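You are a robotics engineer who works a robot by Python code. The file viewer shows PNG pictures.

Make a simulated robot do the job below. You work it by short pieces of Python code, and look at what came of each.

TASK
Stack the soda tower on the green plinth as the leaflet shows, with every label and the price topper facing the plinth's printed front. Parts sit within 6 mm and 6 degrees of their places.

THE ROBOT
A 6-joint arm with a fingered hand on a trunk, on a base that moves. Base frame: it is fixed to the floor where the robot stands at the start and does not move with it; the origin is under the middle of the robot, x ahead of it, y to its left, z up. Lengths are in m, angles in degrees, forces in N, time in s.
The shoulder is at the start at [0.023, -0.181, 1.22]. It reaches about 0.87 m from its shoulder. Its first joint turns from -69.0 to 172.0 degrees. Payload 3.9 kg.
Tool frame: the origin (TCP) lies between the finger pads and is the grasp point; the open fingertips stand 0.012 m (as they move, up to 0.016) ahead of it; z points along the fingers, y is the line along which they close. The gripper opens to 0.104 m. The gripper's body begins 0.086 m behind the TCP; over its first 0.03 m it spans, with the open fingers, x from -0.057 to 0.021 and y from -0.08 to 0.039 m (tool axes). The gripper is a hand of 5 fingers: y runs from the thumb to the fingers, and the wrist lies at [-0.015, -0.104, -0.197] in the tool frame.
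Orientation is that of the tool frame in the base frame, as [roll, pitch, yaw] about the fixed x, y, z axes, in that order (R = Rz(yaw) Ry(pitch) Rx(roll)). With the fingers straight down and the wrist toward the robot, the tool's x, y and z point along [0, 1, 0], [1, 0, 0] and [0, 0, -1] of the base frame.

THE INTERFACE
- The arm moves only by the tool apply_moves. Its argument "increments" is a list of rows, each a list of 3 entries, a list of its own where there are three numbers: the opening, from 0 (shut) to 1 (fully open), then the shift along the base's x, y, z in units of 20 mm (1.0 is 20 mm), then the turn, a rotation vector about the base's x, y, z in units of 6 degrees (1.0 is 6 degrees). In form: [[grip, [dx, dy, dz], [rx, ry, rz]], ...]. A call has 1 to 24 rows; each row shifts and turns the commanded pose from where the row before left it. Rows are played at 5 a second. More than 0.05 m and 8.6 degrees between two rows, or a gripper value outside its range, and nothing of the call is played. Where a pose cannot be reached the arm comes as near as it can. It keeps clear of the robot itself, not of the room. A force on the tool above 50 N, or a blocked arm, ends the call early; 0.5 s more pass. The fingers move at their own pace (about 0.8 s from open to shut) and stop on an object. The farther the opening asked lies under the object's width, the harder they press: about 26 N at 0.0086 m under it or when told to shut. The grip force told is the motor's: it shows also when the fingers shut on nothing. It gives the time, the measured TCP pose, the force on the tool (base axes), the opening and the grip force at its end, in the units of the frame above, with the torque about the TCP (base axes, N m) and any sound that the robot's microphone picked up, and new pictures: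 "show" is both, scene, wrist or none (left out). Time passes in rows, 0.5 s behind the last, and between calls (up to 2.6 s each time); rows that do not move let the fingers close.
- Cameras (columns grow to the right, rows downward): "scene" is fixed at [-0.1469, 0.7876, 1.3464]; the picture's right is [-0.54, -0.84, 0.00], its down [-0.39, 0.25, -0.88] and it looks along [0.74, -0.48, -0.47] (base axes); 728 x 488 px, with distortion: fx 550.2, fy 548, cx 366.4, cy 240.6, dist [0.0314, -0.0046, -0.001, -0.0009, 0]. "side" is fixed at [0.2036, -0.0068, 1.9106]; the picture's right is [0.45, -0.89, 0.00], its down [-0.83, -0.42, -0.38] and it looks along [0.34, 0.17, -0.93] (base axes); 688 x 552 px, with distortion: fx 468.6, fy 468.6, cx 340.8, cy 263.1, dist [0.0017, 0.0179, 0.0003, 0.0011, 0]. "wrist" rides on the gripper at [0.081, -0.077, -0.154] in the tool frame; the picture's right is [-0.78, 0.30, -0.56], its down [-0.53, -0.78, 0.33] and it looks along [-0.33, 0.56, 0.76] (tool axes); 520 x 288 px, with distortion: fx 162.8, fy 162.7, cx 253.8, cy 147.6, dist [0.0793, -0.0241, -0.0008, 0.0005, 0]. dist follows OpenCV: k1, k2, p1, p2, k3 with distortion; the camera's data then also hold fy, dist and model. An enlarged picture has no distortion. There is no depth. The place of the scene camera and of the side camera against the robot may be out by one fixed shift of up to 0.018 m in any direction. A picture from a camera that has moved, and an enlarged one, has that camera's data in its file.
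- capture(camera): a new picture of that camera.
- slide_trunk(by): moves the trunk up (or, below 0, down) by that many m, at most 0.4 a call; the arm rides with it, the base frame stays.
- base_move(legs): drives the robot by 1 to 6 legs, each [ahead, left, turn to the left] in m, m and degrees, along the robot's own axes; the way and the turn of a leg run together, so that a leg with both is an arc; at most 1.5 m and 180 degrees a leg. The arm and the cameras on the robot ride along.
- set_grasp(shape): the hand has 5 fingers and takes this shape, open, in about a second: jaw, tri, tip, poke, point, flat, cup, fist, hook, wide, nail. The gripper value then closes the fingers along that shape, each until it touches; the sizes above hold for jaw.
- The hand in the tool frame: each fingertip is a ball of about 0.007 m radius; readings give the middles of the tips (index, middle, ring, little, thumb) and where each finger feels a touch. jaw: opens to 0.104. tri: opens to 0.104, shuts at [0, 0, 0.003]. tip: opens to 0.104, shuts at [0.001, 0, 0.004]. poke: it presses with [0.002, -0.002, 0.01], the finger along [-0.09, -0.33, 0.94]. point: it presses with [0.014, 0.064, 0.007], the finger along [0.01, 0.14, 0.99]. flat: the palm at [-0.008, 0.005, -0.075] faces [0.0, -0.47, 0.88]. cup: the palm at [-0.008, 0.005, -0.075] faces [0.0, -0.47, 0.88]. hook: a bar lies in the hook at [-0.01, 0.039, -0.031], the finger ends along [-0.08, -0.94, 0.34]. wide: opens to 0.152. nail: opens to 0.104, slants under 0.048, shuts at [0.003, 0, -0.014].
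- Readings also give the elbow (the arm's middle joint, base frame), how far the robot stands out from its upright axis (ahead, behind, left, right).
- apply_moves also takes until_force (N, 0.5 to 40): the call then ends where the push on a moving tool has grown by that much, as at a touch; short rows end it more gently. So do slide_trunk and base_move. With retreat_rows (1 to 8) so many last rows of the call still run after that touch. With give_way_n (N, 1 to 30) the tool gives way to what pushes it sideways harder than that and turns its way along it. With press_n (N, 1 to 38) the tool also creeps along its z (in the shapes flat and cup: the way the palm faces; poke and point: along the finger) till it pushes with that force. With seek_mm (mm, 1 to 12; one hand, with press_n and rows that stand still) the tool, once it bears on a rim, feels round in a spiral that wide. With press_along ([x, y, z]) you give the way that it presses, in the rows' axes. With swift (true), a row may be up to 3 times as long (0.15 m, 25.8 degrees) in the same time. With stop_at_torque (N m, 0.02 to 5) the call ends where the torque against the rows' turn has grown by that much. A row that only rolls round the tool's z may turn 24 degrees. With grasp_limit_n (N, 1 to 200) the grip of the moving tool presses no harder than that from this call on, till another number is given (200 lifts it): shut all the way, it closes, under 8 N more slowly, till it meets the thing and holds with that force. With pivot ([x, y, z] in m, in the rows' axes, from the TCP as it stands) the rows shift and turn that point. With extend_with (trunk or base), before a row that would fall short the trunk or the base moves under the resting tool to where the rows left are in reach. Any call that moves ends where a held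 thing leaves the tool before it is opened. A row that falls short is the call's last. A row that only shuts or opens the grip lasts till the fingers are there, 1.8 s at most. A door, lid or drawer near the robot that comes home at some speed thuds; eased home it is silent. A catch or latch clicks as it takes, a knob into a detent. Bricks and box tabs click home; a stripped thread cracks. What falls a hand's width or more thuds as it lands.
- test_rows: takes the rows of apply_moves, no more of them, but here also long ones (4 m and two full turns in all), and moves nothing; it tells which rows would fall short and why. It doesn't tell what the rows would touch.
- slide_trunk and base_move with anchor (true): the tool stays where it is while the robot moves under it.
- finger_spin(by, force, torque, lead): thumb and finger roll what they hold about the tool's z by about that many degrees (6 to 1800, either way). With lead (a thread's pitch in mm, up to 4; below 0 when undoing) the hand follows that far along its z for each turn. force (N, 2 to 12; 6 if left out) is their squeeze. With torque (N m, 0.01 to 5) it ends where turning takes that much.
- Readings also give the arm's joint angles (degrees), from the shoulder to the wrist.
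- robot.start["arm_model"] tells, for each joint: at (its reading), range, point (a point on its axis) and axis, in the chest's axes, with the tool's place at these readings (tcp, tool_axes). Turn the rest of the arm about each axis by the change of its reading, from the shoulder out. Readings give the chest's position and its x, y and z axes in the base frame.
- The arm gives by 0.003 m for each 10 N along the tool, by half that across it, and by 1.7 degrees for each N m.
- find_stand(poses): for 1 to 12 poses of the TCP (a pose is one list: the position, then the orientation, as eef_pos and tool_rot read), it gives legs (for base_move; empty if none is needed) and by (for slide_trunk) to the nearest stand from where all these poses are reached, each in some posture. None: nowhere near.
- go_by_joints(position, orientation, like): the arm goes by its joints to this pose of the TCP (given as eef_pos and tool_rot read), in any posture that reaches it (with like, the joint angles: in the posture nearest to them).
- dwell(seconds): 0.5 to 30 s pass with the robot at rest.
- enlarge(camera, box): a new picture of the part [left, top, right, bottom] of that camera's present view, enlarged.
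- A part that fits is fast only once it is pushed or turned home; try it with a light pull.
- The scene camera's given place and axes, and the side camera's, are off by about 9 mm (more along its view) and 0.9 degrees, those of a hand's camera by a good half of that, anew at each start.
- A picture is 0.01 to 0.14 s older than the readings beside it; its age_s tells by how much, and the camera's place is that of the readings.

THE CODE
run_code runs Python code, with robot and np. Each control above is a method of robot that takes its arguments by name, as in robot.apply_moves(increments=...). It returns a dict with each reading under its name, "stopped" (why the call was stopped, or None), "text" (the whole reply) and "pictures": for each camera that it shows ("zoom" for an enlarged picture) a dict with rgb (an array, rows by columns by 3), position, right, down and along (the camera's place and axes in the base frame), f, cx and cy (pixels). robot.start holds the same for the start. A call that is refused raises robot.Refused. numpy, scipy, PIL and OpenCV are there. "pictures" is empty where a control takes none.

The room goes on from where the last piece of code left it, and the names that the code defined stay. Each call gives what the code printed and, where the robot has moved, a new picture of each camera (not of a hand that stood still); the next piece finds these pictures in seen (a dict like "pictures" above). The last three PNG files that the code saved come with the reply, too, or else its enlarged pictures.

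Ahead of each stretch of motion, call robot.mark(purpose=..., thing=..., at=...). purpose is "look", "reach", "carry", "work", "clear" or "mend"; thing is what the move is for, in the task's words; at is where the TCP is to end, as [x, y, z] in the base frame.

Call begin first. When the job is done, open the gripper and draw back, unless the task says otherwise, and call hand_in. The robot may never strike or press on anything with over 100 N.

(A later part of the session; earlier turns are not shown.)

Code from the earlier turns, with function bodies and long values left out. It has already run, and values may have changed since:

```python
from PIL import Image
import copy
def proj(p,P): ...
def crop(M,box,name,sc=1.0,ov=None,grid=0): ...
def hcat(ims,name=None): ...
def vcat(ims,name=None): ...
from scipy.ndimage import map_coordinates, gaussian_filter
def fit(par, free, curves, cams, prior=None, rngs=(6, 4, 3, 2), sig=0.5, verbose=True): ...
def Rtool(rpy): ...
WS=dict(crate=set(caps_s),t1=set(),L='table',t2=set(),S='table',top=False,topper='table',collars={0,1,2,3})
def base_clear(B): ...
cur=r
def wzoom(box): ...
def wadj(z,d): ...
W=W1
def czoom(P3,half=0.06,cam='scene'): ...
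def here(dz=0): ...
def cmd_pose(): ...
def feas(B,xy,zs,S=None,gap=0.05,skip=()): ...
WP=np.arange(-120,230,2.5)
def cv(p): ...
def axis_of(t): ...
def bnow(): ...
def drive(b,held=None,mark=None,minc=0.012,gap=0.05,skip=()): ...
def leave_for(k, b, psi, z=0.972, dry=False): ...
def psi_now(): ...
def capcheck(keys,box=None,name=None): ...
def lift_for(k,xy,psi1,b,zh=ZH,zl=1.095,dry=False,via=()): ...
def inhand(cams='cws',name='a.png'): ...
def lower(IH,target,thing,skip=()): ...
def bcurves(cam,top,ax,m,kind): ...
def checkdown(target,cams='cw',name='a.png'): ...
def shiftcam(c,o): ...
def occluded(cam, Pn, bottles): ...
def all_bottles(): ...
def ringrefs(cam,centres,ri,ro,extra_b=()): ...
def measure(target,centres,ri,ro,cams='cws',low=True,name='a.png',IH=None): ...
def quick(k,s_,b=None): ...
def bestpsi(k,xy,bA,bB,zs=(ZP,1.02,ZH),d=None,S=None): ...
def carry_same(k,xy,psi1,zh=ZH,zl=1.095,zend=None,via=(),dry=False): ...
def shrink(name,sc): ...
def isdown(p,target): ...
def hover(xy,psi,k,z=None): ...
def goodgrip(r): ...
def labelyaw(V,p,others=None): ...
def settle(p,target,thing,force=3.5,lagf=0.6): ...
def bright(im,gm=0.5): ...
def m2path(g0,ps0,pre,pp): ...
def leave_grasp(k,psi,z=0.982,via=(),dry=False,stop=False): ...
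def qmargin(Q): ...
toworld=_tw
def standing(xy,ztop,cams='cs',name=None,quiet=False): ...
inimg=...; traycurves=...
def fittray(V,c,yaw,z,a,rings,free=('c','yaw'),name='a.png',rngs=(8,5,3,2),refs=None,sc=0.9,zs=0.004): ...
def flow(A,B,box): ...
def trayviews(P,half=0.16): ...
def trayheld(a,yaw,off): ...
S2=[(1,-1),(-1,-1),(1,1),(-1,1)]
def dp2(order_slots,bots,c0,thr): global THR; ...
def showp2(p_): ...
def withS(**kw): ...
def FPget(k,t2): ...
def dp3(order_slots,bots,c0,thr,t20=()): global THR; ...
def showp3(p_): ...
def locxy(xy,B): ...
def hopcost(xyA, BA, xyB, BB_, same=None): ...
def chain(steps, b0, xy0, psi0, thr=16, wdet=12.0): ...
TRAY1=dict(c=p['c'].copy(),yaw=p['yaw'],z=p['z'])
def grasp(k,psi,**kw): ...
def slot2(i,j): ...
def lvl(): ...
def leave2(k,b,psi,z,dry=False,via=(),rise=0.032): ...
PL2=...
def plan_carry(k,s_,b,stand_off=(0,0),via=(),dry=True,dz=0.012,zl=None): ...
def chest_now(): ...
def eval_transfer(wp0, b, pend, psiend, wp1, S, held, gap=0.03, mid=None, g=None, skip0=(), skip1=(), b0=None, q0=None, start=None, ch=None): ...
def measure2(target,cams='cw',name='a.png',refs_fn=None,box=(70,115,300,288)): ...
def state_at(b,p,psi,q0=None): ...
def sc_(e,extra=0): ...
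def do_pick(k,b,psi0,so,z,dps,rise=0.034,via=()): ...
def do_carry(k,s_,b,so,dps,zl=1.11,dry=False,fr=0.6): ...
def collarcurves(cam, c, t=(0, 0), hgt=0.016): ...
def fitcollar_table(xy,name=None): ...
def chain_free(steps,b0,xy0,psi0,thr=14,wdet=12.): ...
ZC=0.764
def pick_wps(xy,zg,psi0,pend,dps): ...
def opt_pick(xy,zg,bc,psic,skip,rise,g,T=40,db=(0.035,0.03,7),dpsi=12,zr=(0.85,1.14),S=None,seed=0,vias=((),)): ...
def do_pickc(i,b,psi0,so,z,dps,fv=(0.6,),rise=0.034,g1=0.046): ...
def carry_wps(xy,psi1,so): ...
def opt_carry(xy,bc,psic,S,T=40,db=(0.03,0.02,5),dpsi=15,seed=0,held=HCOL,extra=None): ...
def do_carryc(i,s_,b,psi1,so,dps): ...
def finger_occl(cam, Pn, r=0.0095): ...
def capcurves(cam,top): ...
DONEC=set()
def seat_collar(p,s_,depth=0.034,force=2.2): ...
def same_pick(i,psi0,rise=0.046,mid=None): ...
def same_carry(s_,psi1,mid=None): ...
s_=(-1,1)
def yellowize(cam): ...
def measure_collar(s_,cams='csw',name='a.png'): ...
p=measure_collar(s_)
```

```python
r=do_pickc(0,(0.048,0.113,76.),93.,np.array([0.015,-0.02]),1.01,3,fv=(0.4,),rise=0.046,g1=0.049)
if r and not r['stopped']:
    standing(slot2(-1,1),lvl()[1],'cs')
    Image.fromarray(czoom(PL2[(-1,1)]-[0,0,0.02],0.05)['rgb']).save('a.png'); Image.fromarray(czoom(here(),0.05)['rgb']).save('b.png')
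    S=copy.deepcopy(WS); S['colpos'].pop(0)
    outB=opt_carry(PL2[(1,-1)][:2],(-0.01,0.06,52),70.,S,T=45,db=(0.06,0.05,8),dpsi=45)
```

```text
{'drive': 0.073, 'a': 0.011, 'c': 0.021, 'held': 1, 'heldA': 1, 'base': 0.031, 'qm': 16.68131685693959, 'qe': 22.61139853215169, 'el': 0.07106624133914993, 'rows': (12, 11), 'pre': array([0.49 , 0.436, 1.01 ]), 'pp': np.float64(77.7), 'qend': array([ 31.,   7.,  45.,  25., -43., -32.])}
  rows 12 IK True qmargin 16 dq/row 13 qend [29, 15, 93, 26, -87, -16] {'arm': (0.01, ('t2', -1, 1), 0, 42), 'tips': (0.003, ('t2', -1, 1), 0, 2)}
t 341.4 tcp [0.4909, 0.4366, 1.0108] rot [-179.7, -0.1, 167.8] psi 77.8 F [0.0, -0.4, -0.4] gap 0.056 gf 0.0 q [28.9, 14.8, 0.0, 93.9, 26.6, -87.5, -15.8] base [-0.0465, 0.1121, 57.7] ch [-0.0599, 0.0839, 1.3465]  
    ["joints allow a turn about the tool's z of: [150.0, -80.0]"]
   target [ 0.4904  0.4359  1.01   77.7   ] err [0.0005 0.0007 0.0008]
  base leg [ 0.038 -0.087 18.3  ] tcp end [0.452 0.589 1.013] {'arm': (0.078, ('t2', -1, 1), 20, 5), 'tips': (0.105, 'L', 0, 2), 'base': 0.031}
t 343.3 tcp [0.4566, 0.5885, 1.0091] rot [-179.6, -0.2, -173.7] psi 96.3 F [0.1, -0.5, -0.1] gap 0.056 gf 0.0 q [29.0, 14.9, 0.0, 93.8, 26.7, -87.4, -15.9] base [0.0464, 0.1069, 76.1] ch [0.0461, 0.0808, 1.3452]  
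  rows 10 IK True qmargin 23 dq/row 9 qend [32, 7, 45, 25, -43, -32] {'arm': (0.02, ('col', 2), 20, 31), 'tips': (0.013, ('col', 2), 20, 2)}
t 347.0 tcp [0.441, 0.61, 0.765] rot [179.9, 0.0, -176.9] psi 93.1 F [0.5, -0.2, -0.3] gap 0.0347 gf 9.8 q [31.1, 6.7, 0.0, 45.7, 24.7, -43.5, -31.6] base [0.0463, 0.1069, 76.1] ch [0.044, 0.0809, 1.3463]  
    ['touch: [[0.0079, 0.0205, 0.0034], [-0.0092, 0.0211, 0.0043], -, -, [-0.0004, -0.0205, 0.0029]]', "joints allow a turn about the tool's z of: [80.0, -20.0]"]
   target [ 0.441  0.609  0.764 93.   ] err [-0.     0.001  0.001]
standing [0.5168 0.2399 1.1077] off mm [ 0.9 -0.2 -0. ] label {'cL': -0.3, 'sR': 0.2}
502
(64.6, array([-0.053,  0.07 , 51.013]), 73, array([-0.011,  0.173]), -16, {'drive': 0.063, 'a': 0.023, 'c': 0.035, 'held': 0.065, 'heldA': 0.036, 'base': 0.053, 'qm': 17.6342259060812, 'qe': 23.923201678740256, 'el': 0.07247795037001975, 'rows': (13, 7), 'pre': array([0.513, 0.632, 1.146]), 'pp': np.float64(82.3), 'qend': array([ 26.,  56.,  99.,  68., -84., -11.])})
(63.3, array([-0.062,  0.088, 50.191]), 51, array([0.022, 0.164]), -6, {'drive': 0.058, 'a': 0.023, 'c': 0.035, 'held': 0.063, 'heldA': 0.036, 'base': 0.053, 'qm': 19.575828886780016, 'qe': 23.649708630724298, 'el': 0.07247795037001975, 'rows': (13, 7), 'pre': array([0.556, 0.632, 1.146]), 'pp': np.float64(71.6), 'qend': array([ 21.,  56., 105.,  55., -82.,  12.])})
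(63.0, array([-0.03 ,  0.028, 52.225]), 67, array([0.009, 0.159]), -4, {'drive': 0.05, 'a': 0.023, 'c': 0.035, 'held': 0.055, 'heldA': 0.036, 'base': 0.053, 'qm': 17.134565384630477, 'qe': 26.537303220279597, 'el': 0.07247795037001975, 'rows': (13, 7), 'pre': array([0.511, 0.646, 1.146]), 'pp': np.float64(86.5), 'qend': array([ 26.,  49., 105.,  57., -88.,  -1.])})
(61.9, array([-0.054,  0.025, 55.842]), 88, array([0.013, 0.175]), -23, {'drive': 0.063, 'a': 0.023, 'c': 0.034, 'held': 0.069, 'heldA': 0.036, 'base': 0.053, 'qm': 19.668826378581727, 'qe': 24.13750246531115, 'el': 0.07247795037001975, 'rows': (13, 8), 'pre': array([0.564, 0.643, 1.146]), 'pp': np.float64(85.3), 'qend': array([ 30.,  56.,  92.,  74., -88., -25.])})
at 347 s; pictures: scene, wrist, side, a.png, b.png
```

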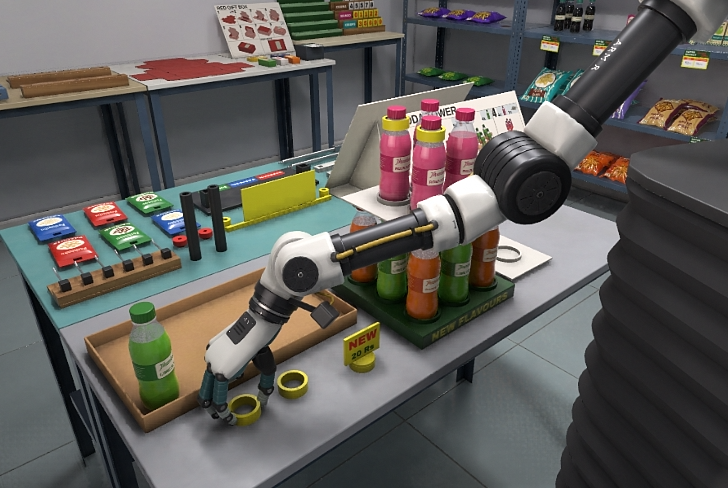

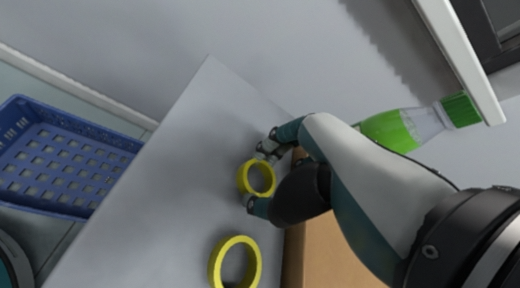

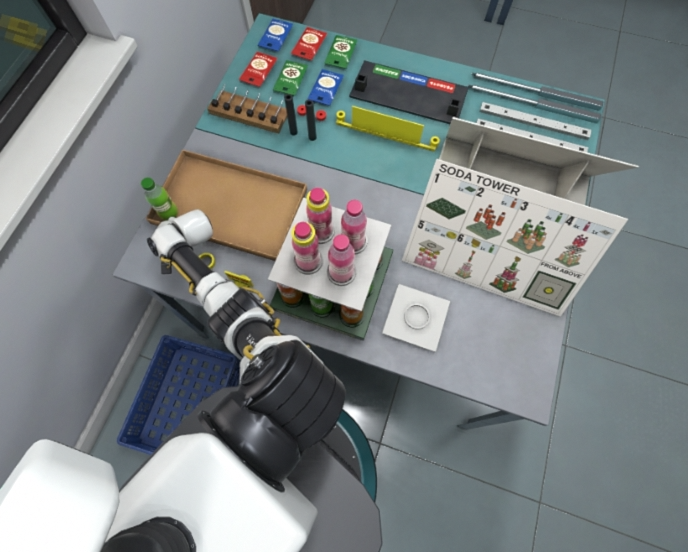

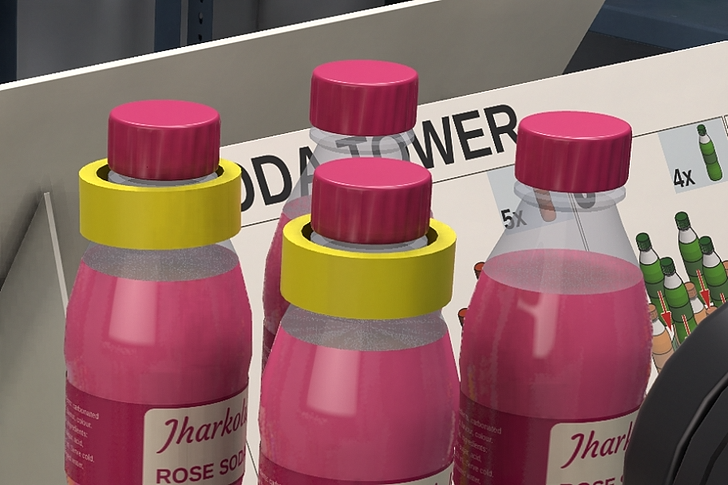

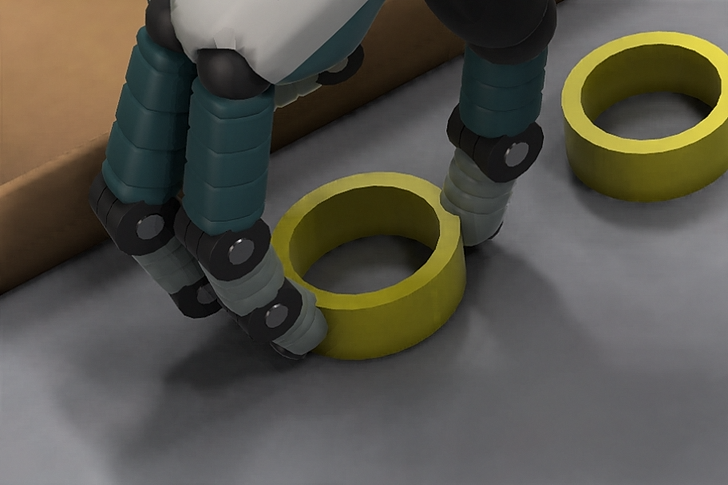

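```python
s_=(1,-1)
r=do_carryc(0,s_,(-0.055,0.072,50.5),64.,np.array([0.0,0.16]),-8)
if r and not r['stopped']: p=measure_collar(s_)
```

```text
{'drive': 0.051, 'a': 0.023, 'c': 0.035, 'held': 0.054, 'heldA': 0.036, 'base': 0.053, 'qm': 18.2488509843879, 'qe': 25.235976975618634, 'el': 0.07247795037001975, 'rows': (13, 7), 'pre': array([0.528, 0.627, 1.146]), 'pp': np.float64(81.6), 'qend': array([ 24.,  55., 102.,  61., -84.,  -2.])}
  rows 12 IK True qmargin 20 dq/row 10 qend [50, 18, 81, 21, -95, -7] {'arm': (0.022, 'table', 0, 37), 'tips': (0.025, ('col', 2), 0, 2), 'held': (0.036, ('col', 2), 0, 6)}
t 349.9 tcp [0.5283, 0.6286, 1.1466] rot [-179.7, -0.3, 171.5] psi 81.5 F [-0.4, -0.1, -0.4] gap 0.0358 gf 5.3 q [50.6, 17.2, 0.0, 81.5, 20.1, -95.9, -6.6] base [0.0463, 0.1068, 76.1] ch [0.0454, 0.0813, 1.346]  
    ['touch: [[0.0073, 0.0207, 0.0035], [-0.0082, 0.0203, 0.004], -, -, [-0.0005, -0.0199, 0.0029]]', "joints allow a turn about the tool's z of: [110.0, -60.0]"]
   target [ 0.5275  0.6273  1.1457 81.6   ] err [0.0008 0.0013 0.0009]
  base leg [ -0.077   0.075 -25.6  ] tcp end [0.601 0.336 1.15 ] {'arm': (0.071, ('t2', 1, 1), 20, 31), 'tips': (0.053, ('t2', 1, 1), 20, 2), 'held': (0.059, ('t2', 1, 1), 20, 6), 'base': 0.053}
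t 352.3 tcp [0.6046, 0.336, 1.1471] rot [-179.7, -0.1, 146.1] psi 56.1 F [-0.3, -0.2, 0.6] gap 0.035 gf 3.2 q [50.6, 17.2, 0.0, 81.5, 20.1, -95.9, -6.6] base [-0.0517, 0.071, 50.4] ch [-0.0685, 0.0501, 1.3451]  
    ['touch: [[0.0068, 0.0216, 0.0045], [-0.0089, 0.0211, 0.0043], -, -, [-0.0011, -0.02, 0.0028]]']
  rows 7 IK True qmargin 18 dq/row 10 qend [25, 55, 102, 61, -84, -2] {'arm': (0.035, ('t2', 1, -1), 14, 37), 'tips': (0.013, ('t2', 1, -1), 14, 1), 'held': (0.009, ('t2', 1, -1), 14, 0)}
t 354.4 tcp [0.6038, 0.1737, 1.1324] rot [-179.8, -0.1, 153.7] psi 63.7 F [-0.4, -0.6, 0.3] gap 0.0345 gf 2.1 q [24.7, 54.6, 0.0, 103.5, 60.8, -85.1, -0.3] base [-0.0516, 0.071, 50.4] ch [-0.0678, 0.0486, 1.3445]  
    ['touch: [[0.0057, 0.0214, 0.0035], [-0.0082, 0.0215, 0.0044], -, -, [-0.0006, -0.0201, 0.0027]]', "joints allow a turn about the tool's z of: [90.0, -50.0]"]
   target [ 0.6038  0.1734  1.1307 64.    ] err [-0.      0.0003  0.0017]
   o [-0.7 -0.7 -1.6] cmd-meas [-0.1  0.  -1.5] tilt [-0.1 -0.3] top-cap [ 2.3 -2.6 25.6] foot-cap [ 2.3 -2.7  9.6] in tool [-3.7 -0.7 -2.6]
at 354 s; pictures: scene, wrist, side, a.png
```

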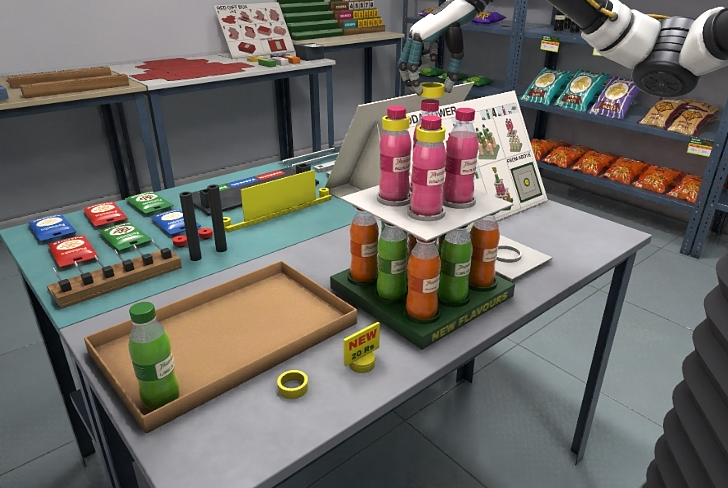

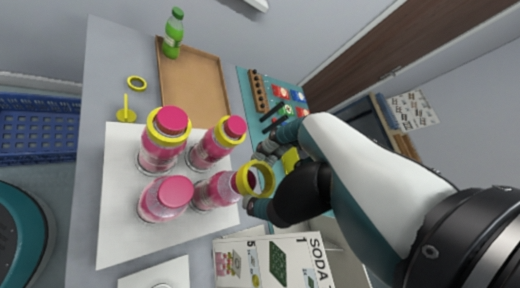

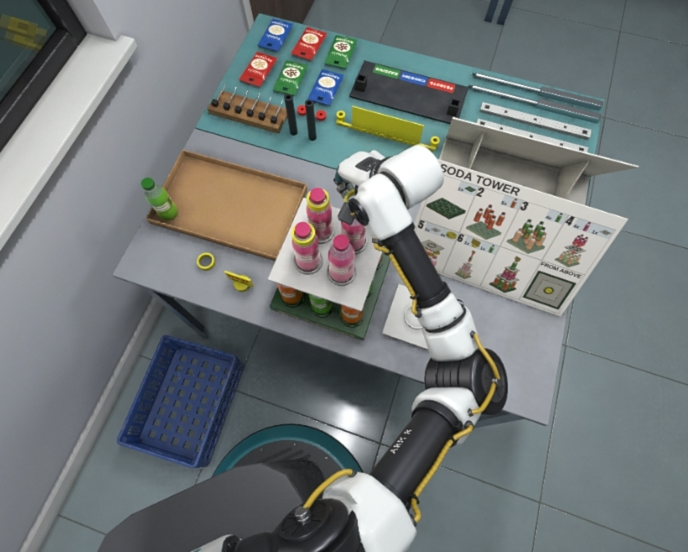

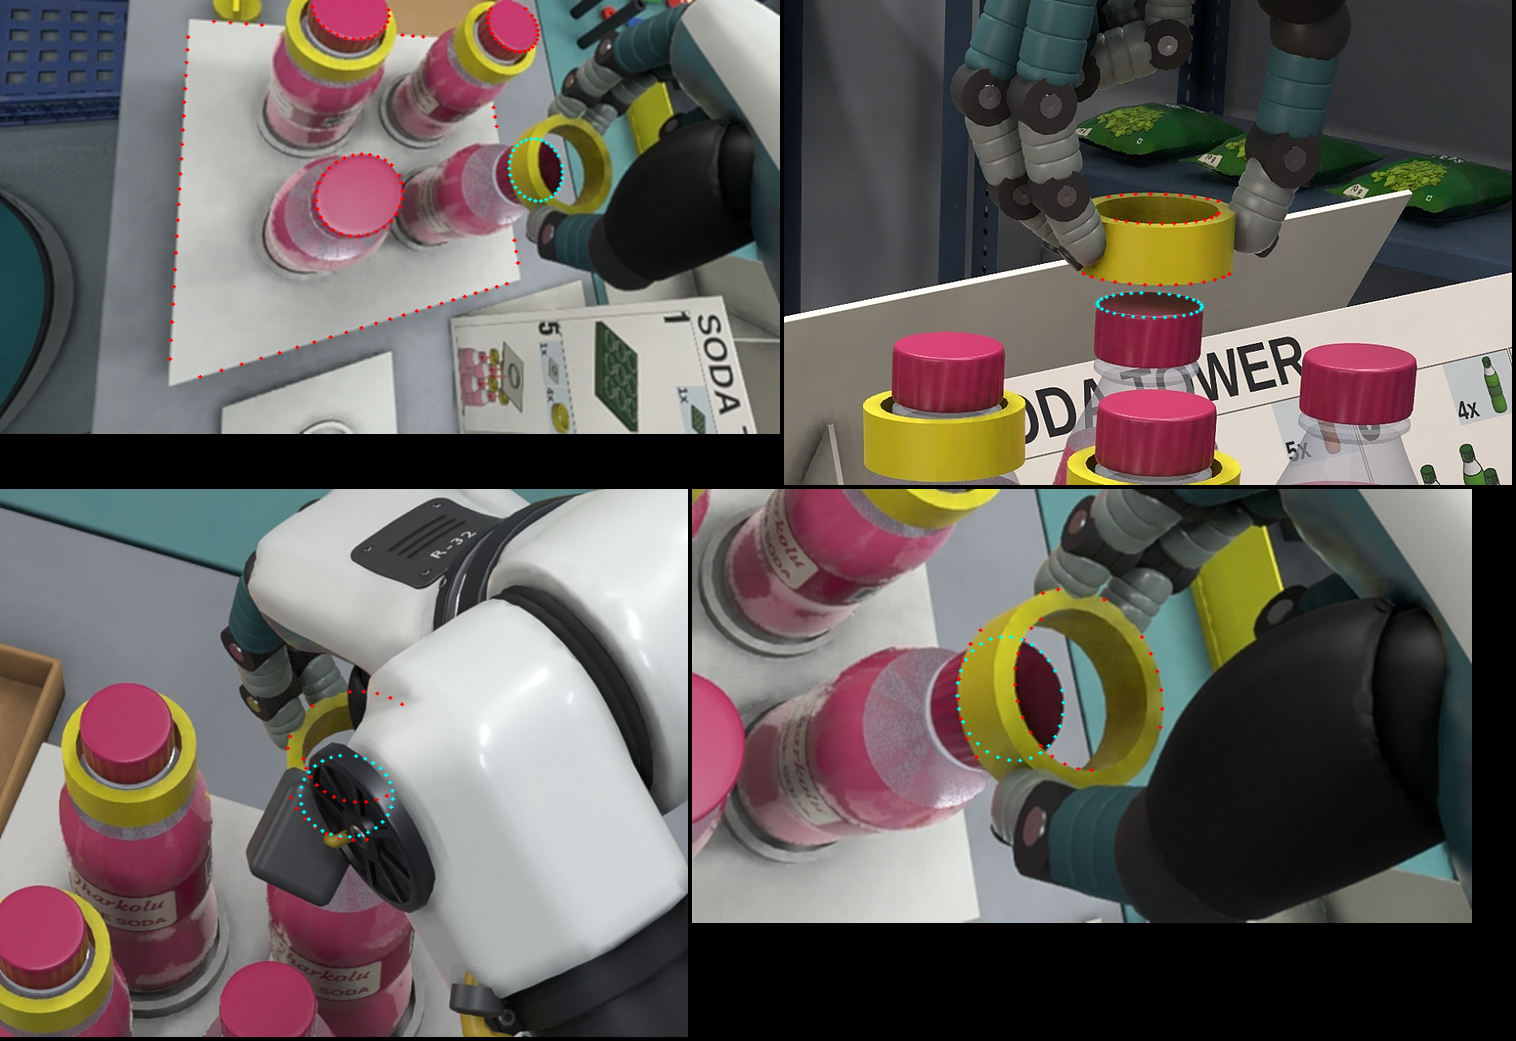

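```python
r=seat_collar(p,s_,depth=0.0335,force=2.0)
p=measure_collar(s_,cams='cw')
```

```text
tcp [0.6007, 0.1757, 1.0889] aim [0.6015 0.1763 1.0893] F [-0.4, 0.2, 0.0] stopped in row 7: the force on the tool changed by as much as was asked; the commanded pose now lies on the row's line, as far along as the tool got
   o [-0.6 -1.1  0.1] cmd-meas [1.2 0.7 1. ] tilt [ 0.1 -0.4] top-cap [  1.4   0.2 -16.3] foot-cap [  1.4   0.1 -32.3] in tool [-5.1  1.3 -2.4]
at 357 s; pictures: scene, wrist, side, a.png
```

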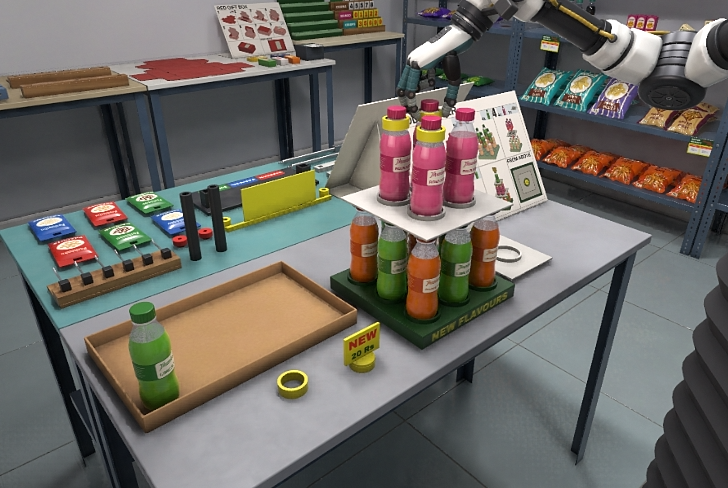

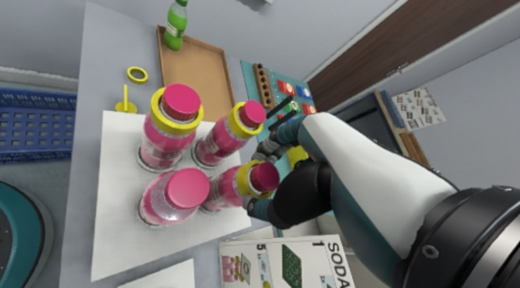

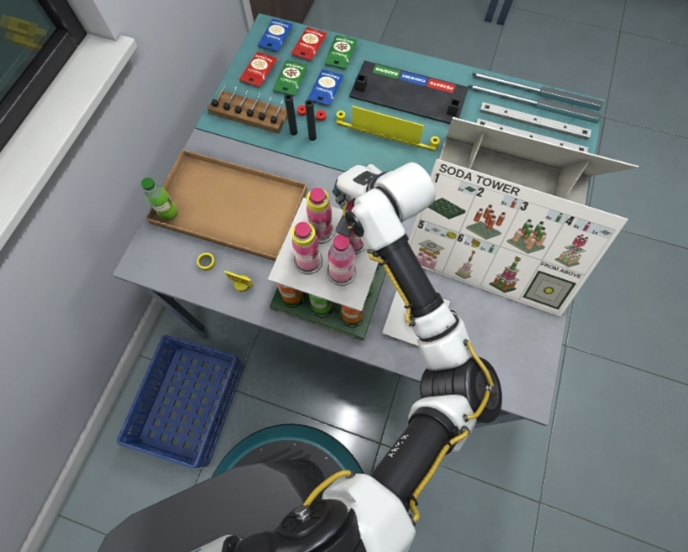

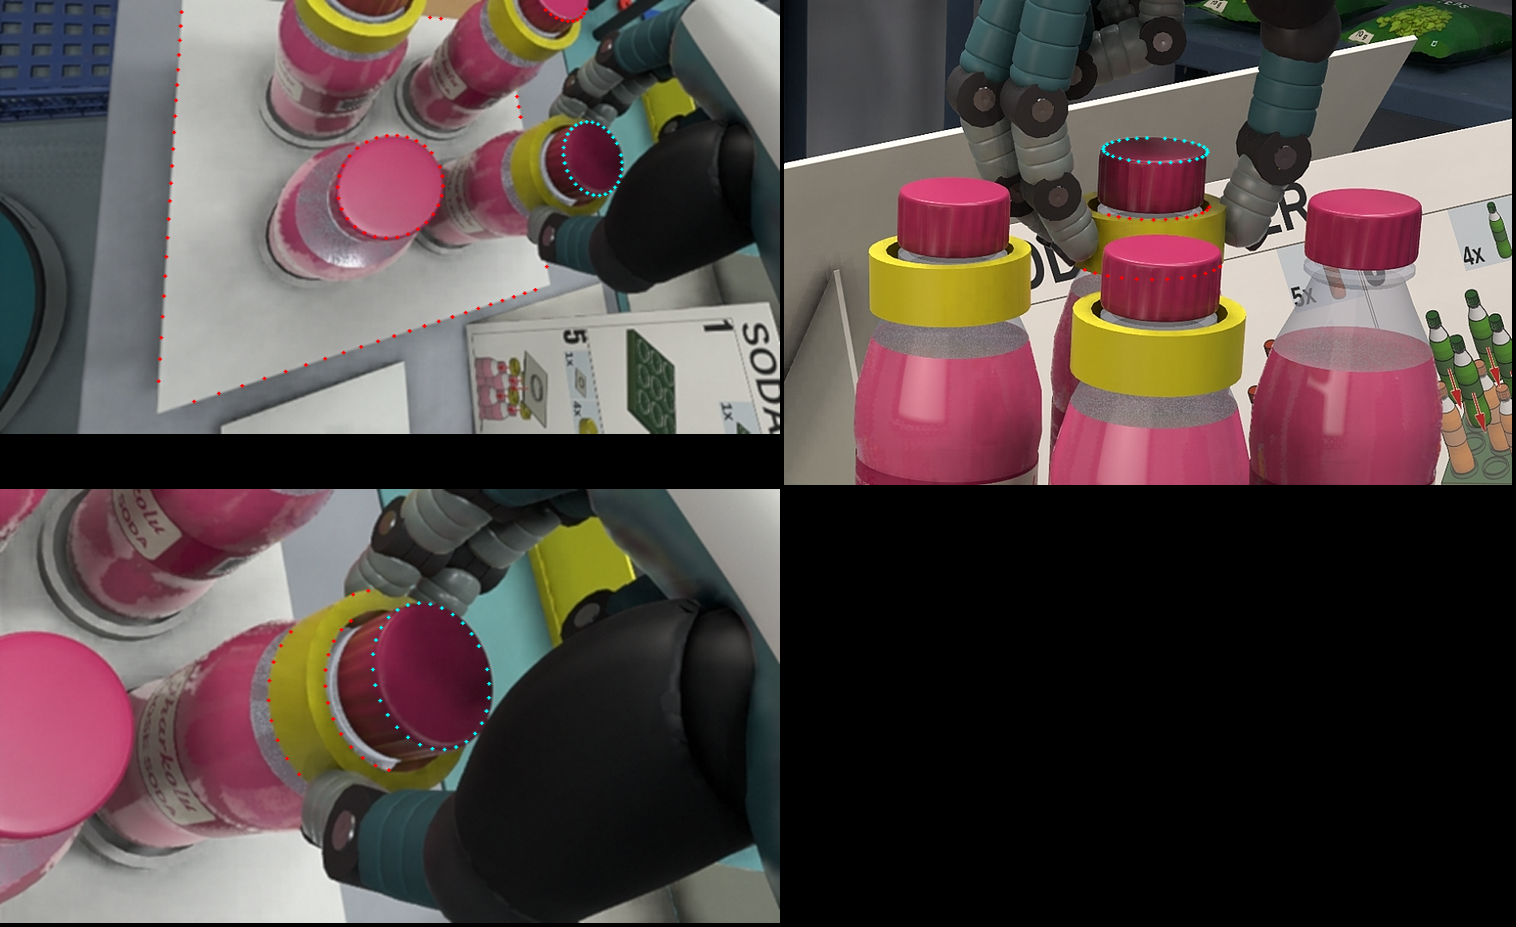

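```python
DONEC.add((1,-1))
outA=opt_pick(WS['colpos'][2],ZC,(0.0,0.10,67),85.,(('col',2),),0.048,0.05,T=45,db=(0.04,0.025,6),vias=((0.7,),(0.9,)),zr=(0.98,1.14))
```

```text
513
(59.1, array([-0.017,  0.105, 64.07 ]), 74, array([0.086, 0.006]), 1.063, 1, (0.7,), {'drive': 0.043, 'a': 0.01, 'c': 0.02, 'held': 1, 'heldA': 1, 'base': 0.042, 'qm': 17.920645857894087, 'qe': 22.430119171225506, 'el': 0.051162564644597036, 'rows': (11, 12), 'pre': array([0.591, 0.358, 1.063]), 'pp': np.float64(60.7), 'qend': array([ 31.,   3.,  44.,  14., -40., -19.])})
(58.6, array([-0.038,  0.092, 70.335]), 75, array([0.006, 0.016]), 1.106, -6, (0.7,), {'drive': 0.043, 'a': 0.01, 'c': 0.02, 'held': 1, 'heldA': 1, 'base': 0.051, 'qm': 16.18602696389229, 'qe': 21.52890258515273, 'el': 0.0911724643964546, 'rows': (9, 13), 'pre': array([0.57 , 0.327, 1.106]), 'pp': np.float64(49.3), 'qend': array([ 31.,  10.,  44.,  21., -39., -19.])})
(58.0, array([-0.006,  0.107, 62.887]), 82, array([0.05 , 0.003]), 1.06, 7, (0.7,), {'drive': 0.063, 'a': 0.01, 'c': 0.018, 'held': 1, 'heldA': 1, 'base': 0.042, 'qm': 14.875932609254036, 'qe': 22.26393858151141, 'el': 0.04945933933772309, 'rows': (12, 12), 'pre': array([0.537, 0.377, 1.06 ]), 'pp': np.float64(77.4), 'qend': array([ 32.,   3.,  44.,  22., -43., -32.])})
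(57.6, array([ 0.01 ,  0.084, 67.255]), 78, array([0.023, 0.03 ]), 1.085, -6, (0.7,), {'drive': 0.089, 'a': 0.01, 'c': 0.019, 'held': 1, 'heldA': 1, 'base': 0.068, 'qm': 15.050020022503787, 'qe': 24.784827100452105, 'el': 0.052078220382961005, 'rows': (11, 12), 'pre': array([0.532, 0.391, 1.085]), 'pp': np.float64(55.2), 'qend': array([ 30.,   3.,  47.,  15., -41., -20.])})
at 357 s; pictures: none, as the robot has not moved
```

```python
GC=0.032
r=do_pickc(2,(-0.008,0.098,66.),77.,np.array([0.05,0.012]),1.075,0,fv=(0.7,),rise=0.05,g1=0.049)
if r and not r['stopped']:
    standing(slot2(1,-1),lvl()[1],'cs')
    Image.fromarray(czoom(PL2[(1,-1)]-[0,0,0.02],0.05,'side')['rgb']).save('a.png'); Image.fromarray(czoom(here(),0.05)['rgb']).save('b.png')
    S=copy.deepcopy(WS); S['colpos'].pop(2)
    outB=opt_carry(PL2[(-1,-1)][:2],(-0.08,0.05,44),60.,S,T=45,db=(0.06,0.06,10),dpsi=45)
```

```text
{'drive': 0.057, 'a': 0.01, 'c': 0.02, 'held': 1, 'heldA': 1, 'base': 0.051, 'qm': 16.720956613443676, 'qe': 24.496007833500755, 'el': 0.05782887476532614, 'rows': (11, 12), 'pre': array([0.56 , 0.361, 1.075]), 'pp': np.float64(61.4), 'qend': array([ 30.,   4.,  46.,  17., -41., -21.])}
  rows 11 IK True qmargin 16 dq/row 10 qend [42, 12, 84, 19, -90, -10] {'arm': (0.012, ('t2', 1, -1), 0, 42), 'tips': (0.003, ('t2', 1, -1), 0, 2)}
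t 360.3 tcp [0.5577, 0.3615, 1.0733] rot [-179.8, -0.2, 151.8] psi 61.8 F [0.0, -0.6, 0.5] gap 0.0563 gf 0.0 q [41.2, 11.8, 0.0, 85.3, 18.5, -90.4, -9.8] base [-0.0516, 0.071, 50.4] ch [-0.0684, 0.0498, 1.3462]  
    ["joints allow a turn about the tool's z of: [120.0, -70.0]"]
   target [ 0.5599  0.3609  1.075  61.4   ] err [-0.0022  0.0006 -0.0017]
  base leg [ 0.046 -0.023 15.6  ] tcp end [0.498 0.541 1.076] {'arm': (0.059, ('t2', -1, 1), 0, 30), 'tips': (0.061, ('t2', -1, 1), 0, 2), 'base': 0.051}
t 362.3 tcp [0.5004, 0.5435, 1.0744] rot [-179.9, -0.2, 167.4] psi 77.4 F [0.6, 0.4, 0.1] gap 0.0564 gf 0.1 q [41.3, 11.8, 0.0, 85.4, 18.5, -90.4, -9.8] base [-0.0073, 0.1011, 66.1] ch [-0.019, 0.074, 1.3452]  
  rows 12 IK True qmargin 25 dq/row 6 qend [30, 5, 47, 17, -41, -21] {'arm': (0.019, 'topper', 24, 30), 'tips': (0.032, 'crate', 21, 1)}
t 366.4 tcp [0.453, 0.5302, 0.7637] rot [179.9, -0.2, 166.9] psi 76.9 F [-0.6, 0.3, 0.8] gap 0.0354 gf 14.7 q [29.0, 4.3, 0.0, 48.2, 16.3, -41.6, -20.3] base [-0.0073, 0.101, 66.1] ch [-0.0195, 0.0736, 1.3452]  
    ['touch: [[0.0081, 0.0223, 0.0041], [-0.0071, 0.0209, 0.0027], -, -, [0.0004, -0.0193, 0.0025]]', "joints allow a turn about the tool's z of: [70.0, -20.0]"]
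   target [ 0.453   0.5297  0.764  77.    ] err [ 0.      0.0005 -0.0003]
standing [0.6041 0.1736 1.1077] off mm [0.5 0.4 0. ] label {'sL': 11.7, 'sR': -1.1}
697
(61.7, array([-0.136,  0.063, 49.449]), 59, array([-0.031,  0.178]), -29, {'drive': 0.08, 'a': 0.022, 'c': 0.034, 'held': 0.071, 'heldA': 0.054, 'base': 0.048, 'qm': 16.234651957476032, 'qe': 28.00707707879161, 'el': 0.05934737070252913, 'rows': (13, 8), 'pre': array([0.518, 0.548, 1.146]), 'pp': np.float64(46.9), 'qend': array([ 28.,  50., 100.,  55., -87.,   0.])})
(61.7, array([-0.133,  0.086, 45.863]), 78, array([0.04 , 0.163]), -21, {'drive': 0.055, 'a': 0.022, 'c': 0.034, 'held': 0.052, 'heldA': 0.054, 'base': 0.048, 'qm': 17.88693131756004, 'qe': 21.737500064459454, 'el': 0.05934737070252913, 'rows': (13, 7), 'pre': array([0.566, 0.568, 1.146]), 'pp': np.float64(77.0), 'qend': array([ 35.,  47.,  92.,  65., -93., -24.])})
(60.6, array([-0.129,  0.07 , 48.316]), 38, array([0.017, 0.183]), 6, {'drive': 0.073, 'a': 0.022, 'c': 0.034, 'held': 0.075, 'heldA': 0.054, 'base': 0.048, 'qm': 17.00730871317549, 'qe': 21.62081375253814, 'el': 0.05934737070252913, 'rows': (13, 8), 'pre': array([0.55 , 0.568, 1.146]), 'pp': np.float64(62.2), 'qend': array([ 27.,  43., 106.,  36., -93.,  19.])})
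(60.3, array([-0.124,  0.005, 52.181]), 51, array([0.018, 0.179]), -21, {'drive': 0.073, 'a': 0.022, 'c': 0.034, 'held': 0.072, 'heldA': 0.054, 'base': 0.048, 'qm': 18.39052878513114, 'qe': 22.053746473251806, 'el': 0.05934737070252913, 'rows': (13, 8), 'pre': array([0.561, 0.588, 1.146]), 'pp': np.float64(44.3), 'qend': array([ 31.,  40., 101.,  40., -93.,   8.])})
at 366 s; pictures: scene, wrist, side, a.png, b.png
```

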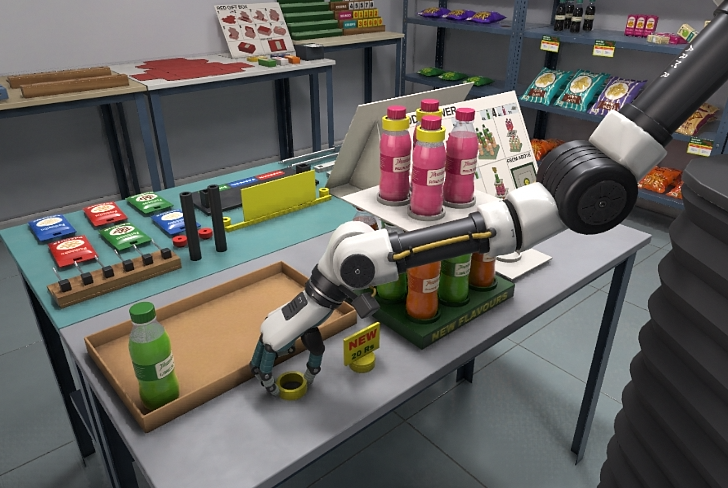

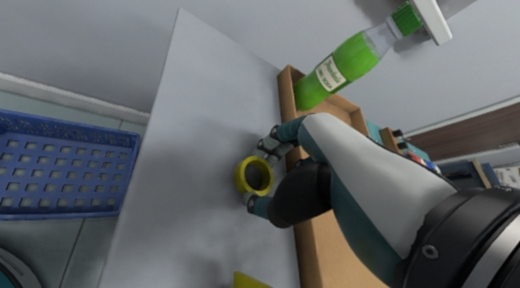

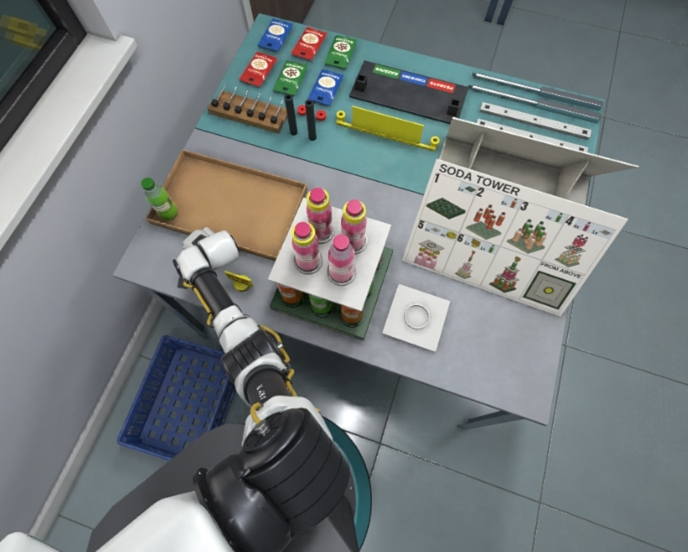

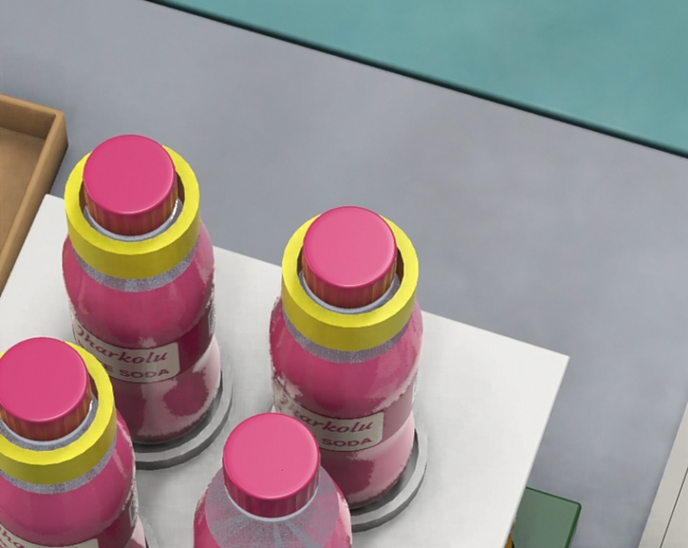

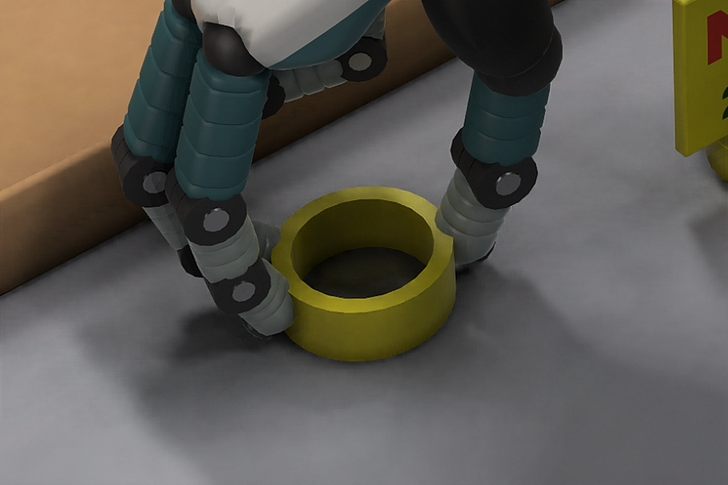

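```python
B5=np.array([[x,y,a,0.005] for x in np.arange(-0.14,0.11,0.03) for y in np.arange(-0.08,0.14,0.035) for a in np.arange(25,66,5.)]); B5=B5[base_clear(B5)>0.03]; print(len(B5))
sk2=[('t2',)+t for t in S2]
fa=feas(B5,slot2(-1,-1),(1.09,1.145),S,gap=0.04,skip=sk2); fb=feas(B5,W['Sc'],(0.773,0.9,1.05),S,gap=0.07,skip=('S',)); fc=feas(B5,W['pc'],(1.125,1.16),S,gap=0.06,skip=sk2)
Ma,Mb,Mc=toworld(fa,B5),toworld(fb,B5),toworld(fc,B5)
mbc=np.minimum(Mb,Mc); m=np.minimum(Ma.max(1),mbc.max(1))
for j in np.argsort(-m)[:10]: print(B5[j,:3].round(3),m[j].round(1),'collar',Ma[j].max().round(),WP[Ma[j].argmax()],'tray',mbc[j].max().round(),WP[mbc[j].argmax()],WP[mbc[j]>14][[0,-1]] if mbc[j].max()>14 else '')
```

```text
504
[-0.11 -0.08 40.  ] 21.1 collar 22.0 40.0 tray 21.0 42.5 [-2.5 50. ]
[-0.14 -0.08 50.  ] 20.9 collar 21.0 50.0 tray 24.0 20.0 [-10.  50.]
[-0.14 -0.08 55.  ] 20.2 collar 20.0 65.0 tray 25.0 12.5 [-15.  30.]
[-0.14  -0.045 45.   ] 20.2 collar 20.0 35.0 tray 23.0 25.0 [-7.5 45. ]
[-0.11 -0.08 45.  ] 19.7 collar 20.0 25.0 tray 27.0 45.0 [-12.5  62.5]
[-0.11  -0.045 40.   ] 19.5 collar 19.0 20.0 tray 25.0 45.0 [-10.   57.5]
[-0.11 -0.01 35.  ] 19.1 collar 19.0 25.0 tray 21.0 42.5 [ 2.5 50. ]
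[-0.14 -0.01 40.  ] 19.1 collar 20.0 20.0 tray 19.0 20.0 [ 0. 35.]
[-0.14  -0.045 55.   ] 18.9 collar 20.0 65.0 tray 19.0 -2.5 [-15.   5.]
[-0.14  -0.045 50.   ] 18.9 collar 19.0 60.0 tray 25.0 20.0 [-12.5  52.5]
at 366 s; pictures: none, as the robot has not moved
```

```python
outB=opt_carry(PL2[(-1,-1)][:2],(-0.118,-0.055,42),45.,S,T=40,db=(0.012,0.02,2.5),dpsi=15)
```

```text
715
(55.7, array([-0.121, -0.045, 44.485]), 44, array([-0.068,  0.118]), 4, {'drive': 0.05, 'a': 0.022, 'c': 0.034, 'held': 0.044, 'heldA': 0.054, 'base': 0.048, 'qm': 17.20608084098034, 'qe': 19.055381515970126, 'el': 0.042203950950234465, 'rows': (13, 7), 'pre': array([0.411, 0.617, 1.146]), 'pp': np.float64(70.0), 'qend': array([ 46.,  13.,  87.,  12., -96.,  -0.])})
(55.1, array([-0.129, -0.048, 42.999]), 58, array([-0.075,  0.125]), 8, {'drive': 0.063, 'a': 0.022, 'c': 0.034, 'held': 0.051, 'heldA': 0.054, 'base': 0.048, 'qm': 19.019585026121778, 'qe': 20.142652469186615, 'el': 0.04959249641990604, 'rows': (13, 7), 'pre': array([0.395, 0.637, 1.146]), 'pp': np.float64(88.6), 'qend': array([ 50.,  14.,  81.,  22., -95., -13.])})
(54.1, array([-0.12 , -0.039, 43.799]), 46, array([-0.035,  0.143]), -2, {'drive': 0.051, 'a': 0.022, 'c': 0.034, 'held': 0.043, 'heldA': 0.054, 'base': 0.048, 'qm': 17.53088261695016, 'qe': 18.71867168916782, 'el': 0.045562360870166796, 'rows': (13, 7), 'pre': array([0.428, 0.652, 1.146]), 'pp': np.float64(66.7), 'qend': array([ 46.,  13.,  87.,  14., -96.,  -2.])})
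(54.0, array([-0.119, -0.035, 43.792]), 49, array([-0.057,  0.138]), 0, {'drive': 0.06, 'a': 0.022, 'c': 0.034, 'held': 0.047, 'heldA': 0.054, 'base': 0.048, 'qm': 16.934916792954223, 'qe': 18.325295853853547, 'el': 0.0458604782451866, 'rows': (13, 7), 'pre': array([0.41 , 0.635, 1.146]), 'pp': np.float64(71.3), 'qend': array([ 45.,  14.,  88.,  17., -97.,  -4.])})
at 366 s; pictures: none, as the robot has not moved
```

```python
s_=(-1,-1)
r=do_carryc(2,s_,(-0.124,-0.047,43.7),53.,np.array([-0.07,0.11]),0)
if r and not r['stopped']: p=measure_collar(s_)
```

```text
{'drive': 0.047, 'a': 0.022, 'c': 0.034, 'held': 0.042, 'heldA': 0.054, 'base': 0.048, 'qm': 18.142684505331918, 'qe': 19.44817267636118, 'el': 0.04273129182860319, 'rows': (13, 6), 'pre': array([0.408, 0.617, 1.146]), 'pp': np.float64(75.4), 'qend': array([ 48.,  14.,  84.,  19., -96.,  -8.])}
  rows 12 IK True qmargin 18 dq/row 9 qend [52, -5, 79, 1, -95, -6] {'arm': (0.022, 'topper', 0, 30), 'tips': (0.037, 'crate', 2, 1), 'held': (0.054, 'topper', 0, 6)}
t 369.5 tcp [0.4082, 0.6168, 1.1469] rot [-179.9, -0.3, 165.7] psi 75.7 F [-0.1, 0.0, -0.5] gap 0.0349 gf 7.3 q [52.4, -5.3, 0.0, 79.9, 0.8, -95.7, -6.0] base [-0.0073, 0.101, 66.1] ch [-0.0188, 0.0751, 1.3459]  
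    ['touch: [[0.0081, 0.0211, 0.004], [-0.0059, 0.0211, 0.0036], -, -, [0.0021, -0.0188, 0.0036]]', "joints allow a turn about the tool's z of: [100.0, -70.0]"]
   target [ 0.4075  0.6174  1.1457 75.4   ] err [ 0.0007 -0.0006  0.0012]
  base leg [ -0.189   0.01  -22.4  ] tcp end [0.453 0.274 1.15 ] {'arm': (0.068, ('t2', -1, 1), 20, 40), 'tips': (0.053, ('t2', -1, 1), 20, 1), 'held': (0.047, ('t2', -1, 1), 20, 7), 'base': 0.048}
t 371.8 tcp [0.4553, 0.275, 1.146] rot [-179.6, -0.3, 143.8] psi 53.8 F [0.4, 0.7, -0.8] gap 0.0351 gf 7.3 q [52.4, -5.3, 0.0, 79.6, 0.8, -95.5, -6.0] base [-0.1284, -0.0496, 44.4] ch [-0.1443, -0.0692, 1.3468]  
    ['touch: [[0.0084, 0.0218, 0.0035], [-0.0063, 0.021, 0.0042], -, -, [0.0022, -0.0188, 0.0024]]']
  rows 6 IK True qmargin 18 dq/row 5 qend [47, 14, 85, 19, -95, -8] {'arm': (0.034, ('t2', -1, -1), 12, 37), 'tips': (0.013, ('t2', -1, -1), 12, 1), 'held': (0.009, ('t2', -1, -1), 12, 0)}
t 373.3 tcp [0.5255, 0.1616, 1.1304] rot [179.7, 0.1, 143.3] psi 53.3 F [-0.5, -0.5, 0.7] gap 0.0351 gf 7.3 q [47.0, 13.6, 0.0, 86.0, 18.8, -96.1, -7.7] base [-0.1283, -0.0495, 44.4] ch [-0.1434, -0.0709, 1.3456]  
    ['touch: [[0.0081, 0.0226, 0.0039], [-0.0055, 0.0213, 0.0037], -, -, [0.003, -0.0197, 0.0028]]', "joints allow a turn about the tool's z of: [120.0, -70.0]"]
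   target [ 0.5263  0.1623  1.1307 53.    ] err [-0.0008 -0.0007 -0.0003]
   o [ 0.7 -0.2 -0.1] cmd-meas [1.  0.6 0. ] tilt [0.2 0.3] top-cap [ 4.8 -2.7 22.8] foot-cap [ 4.8 -2.6  6.8] in tool [-5.   1.6 -0.1]
at 373 s; pictures: scene, wrist, side, a.png
```

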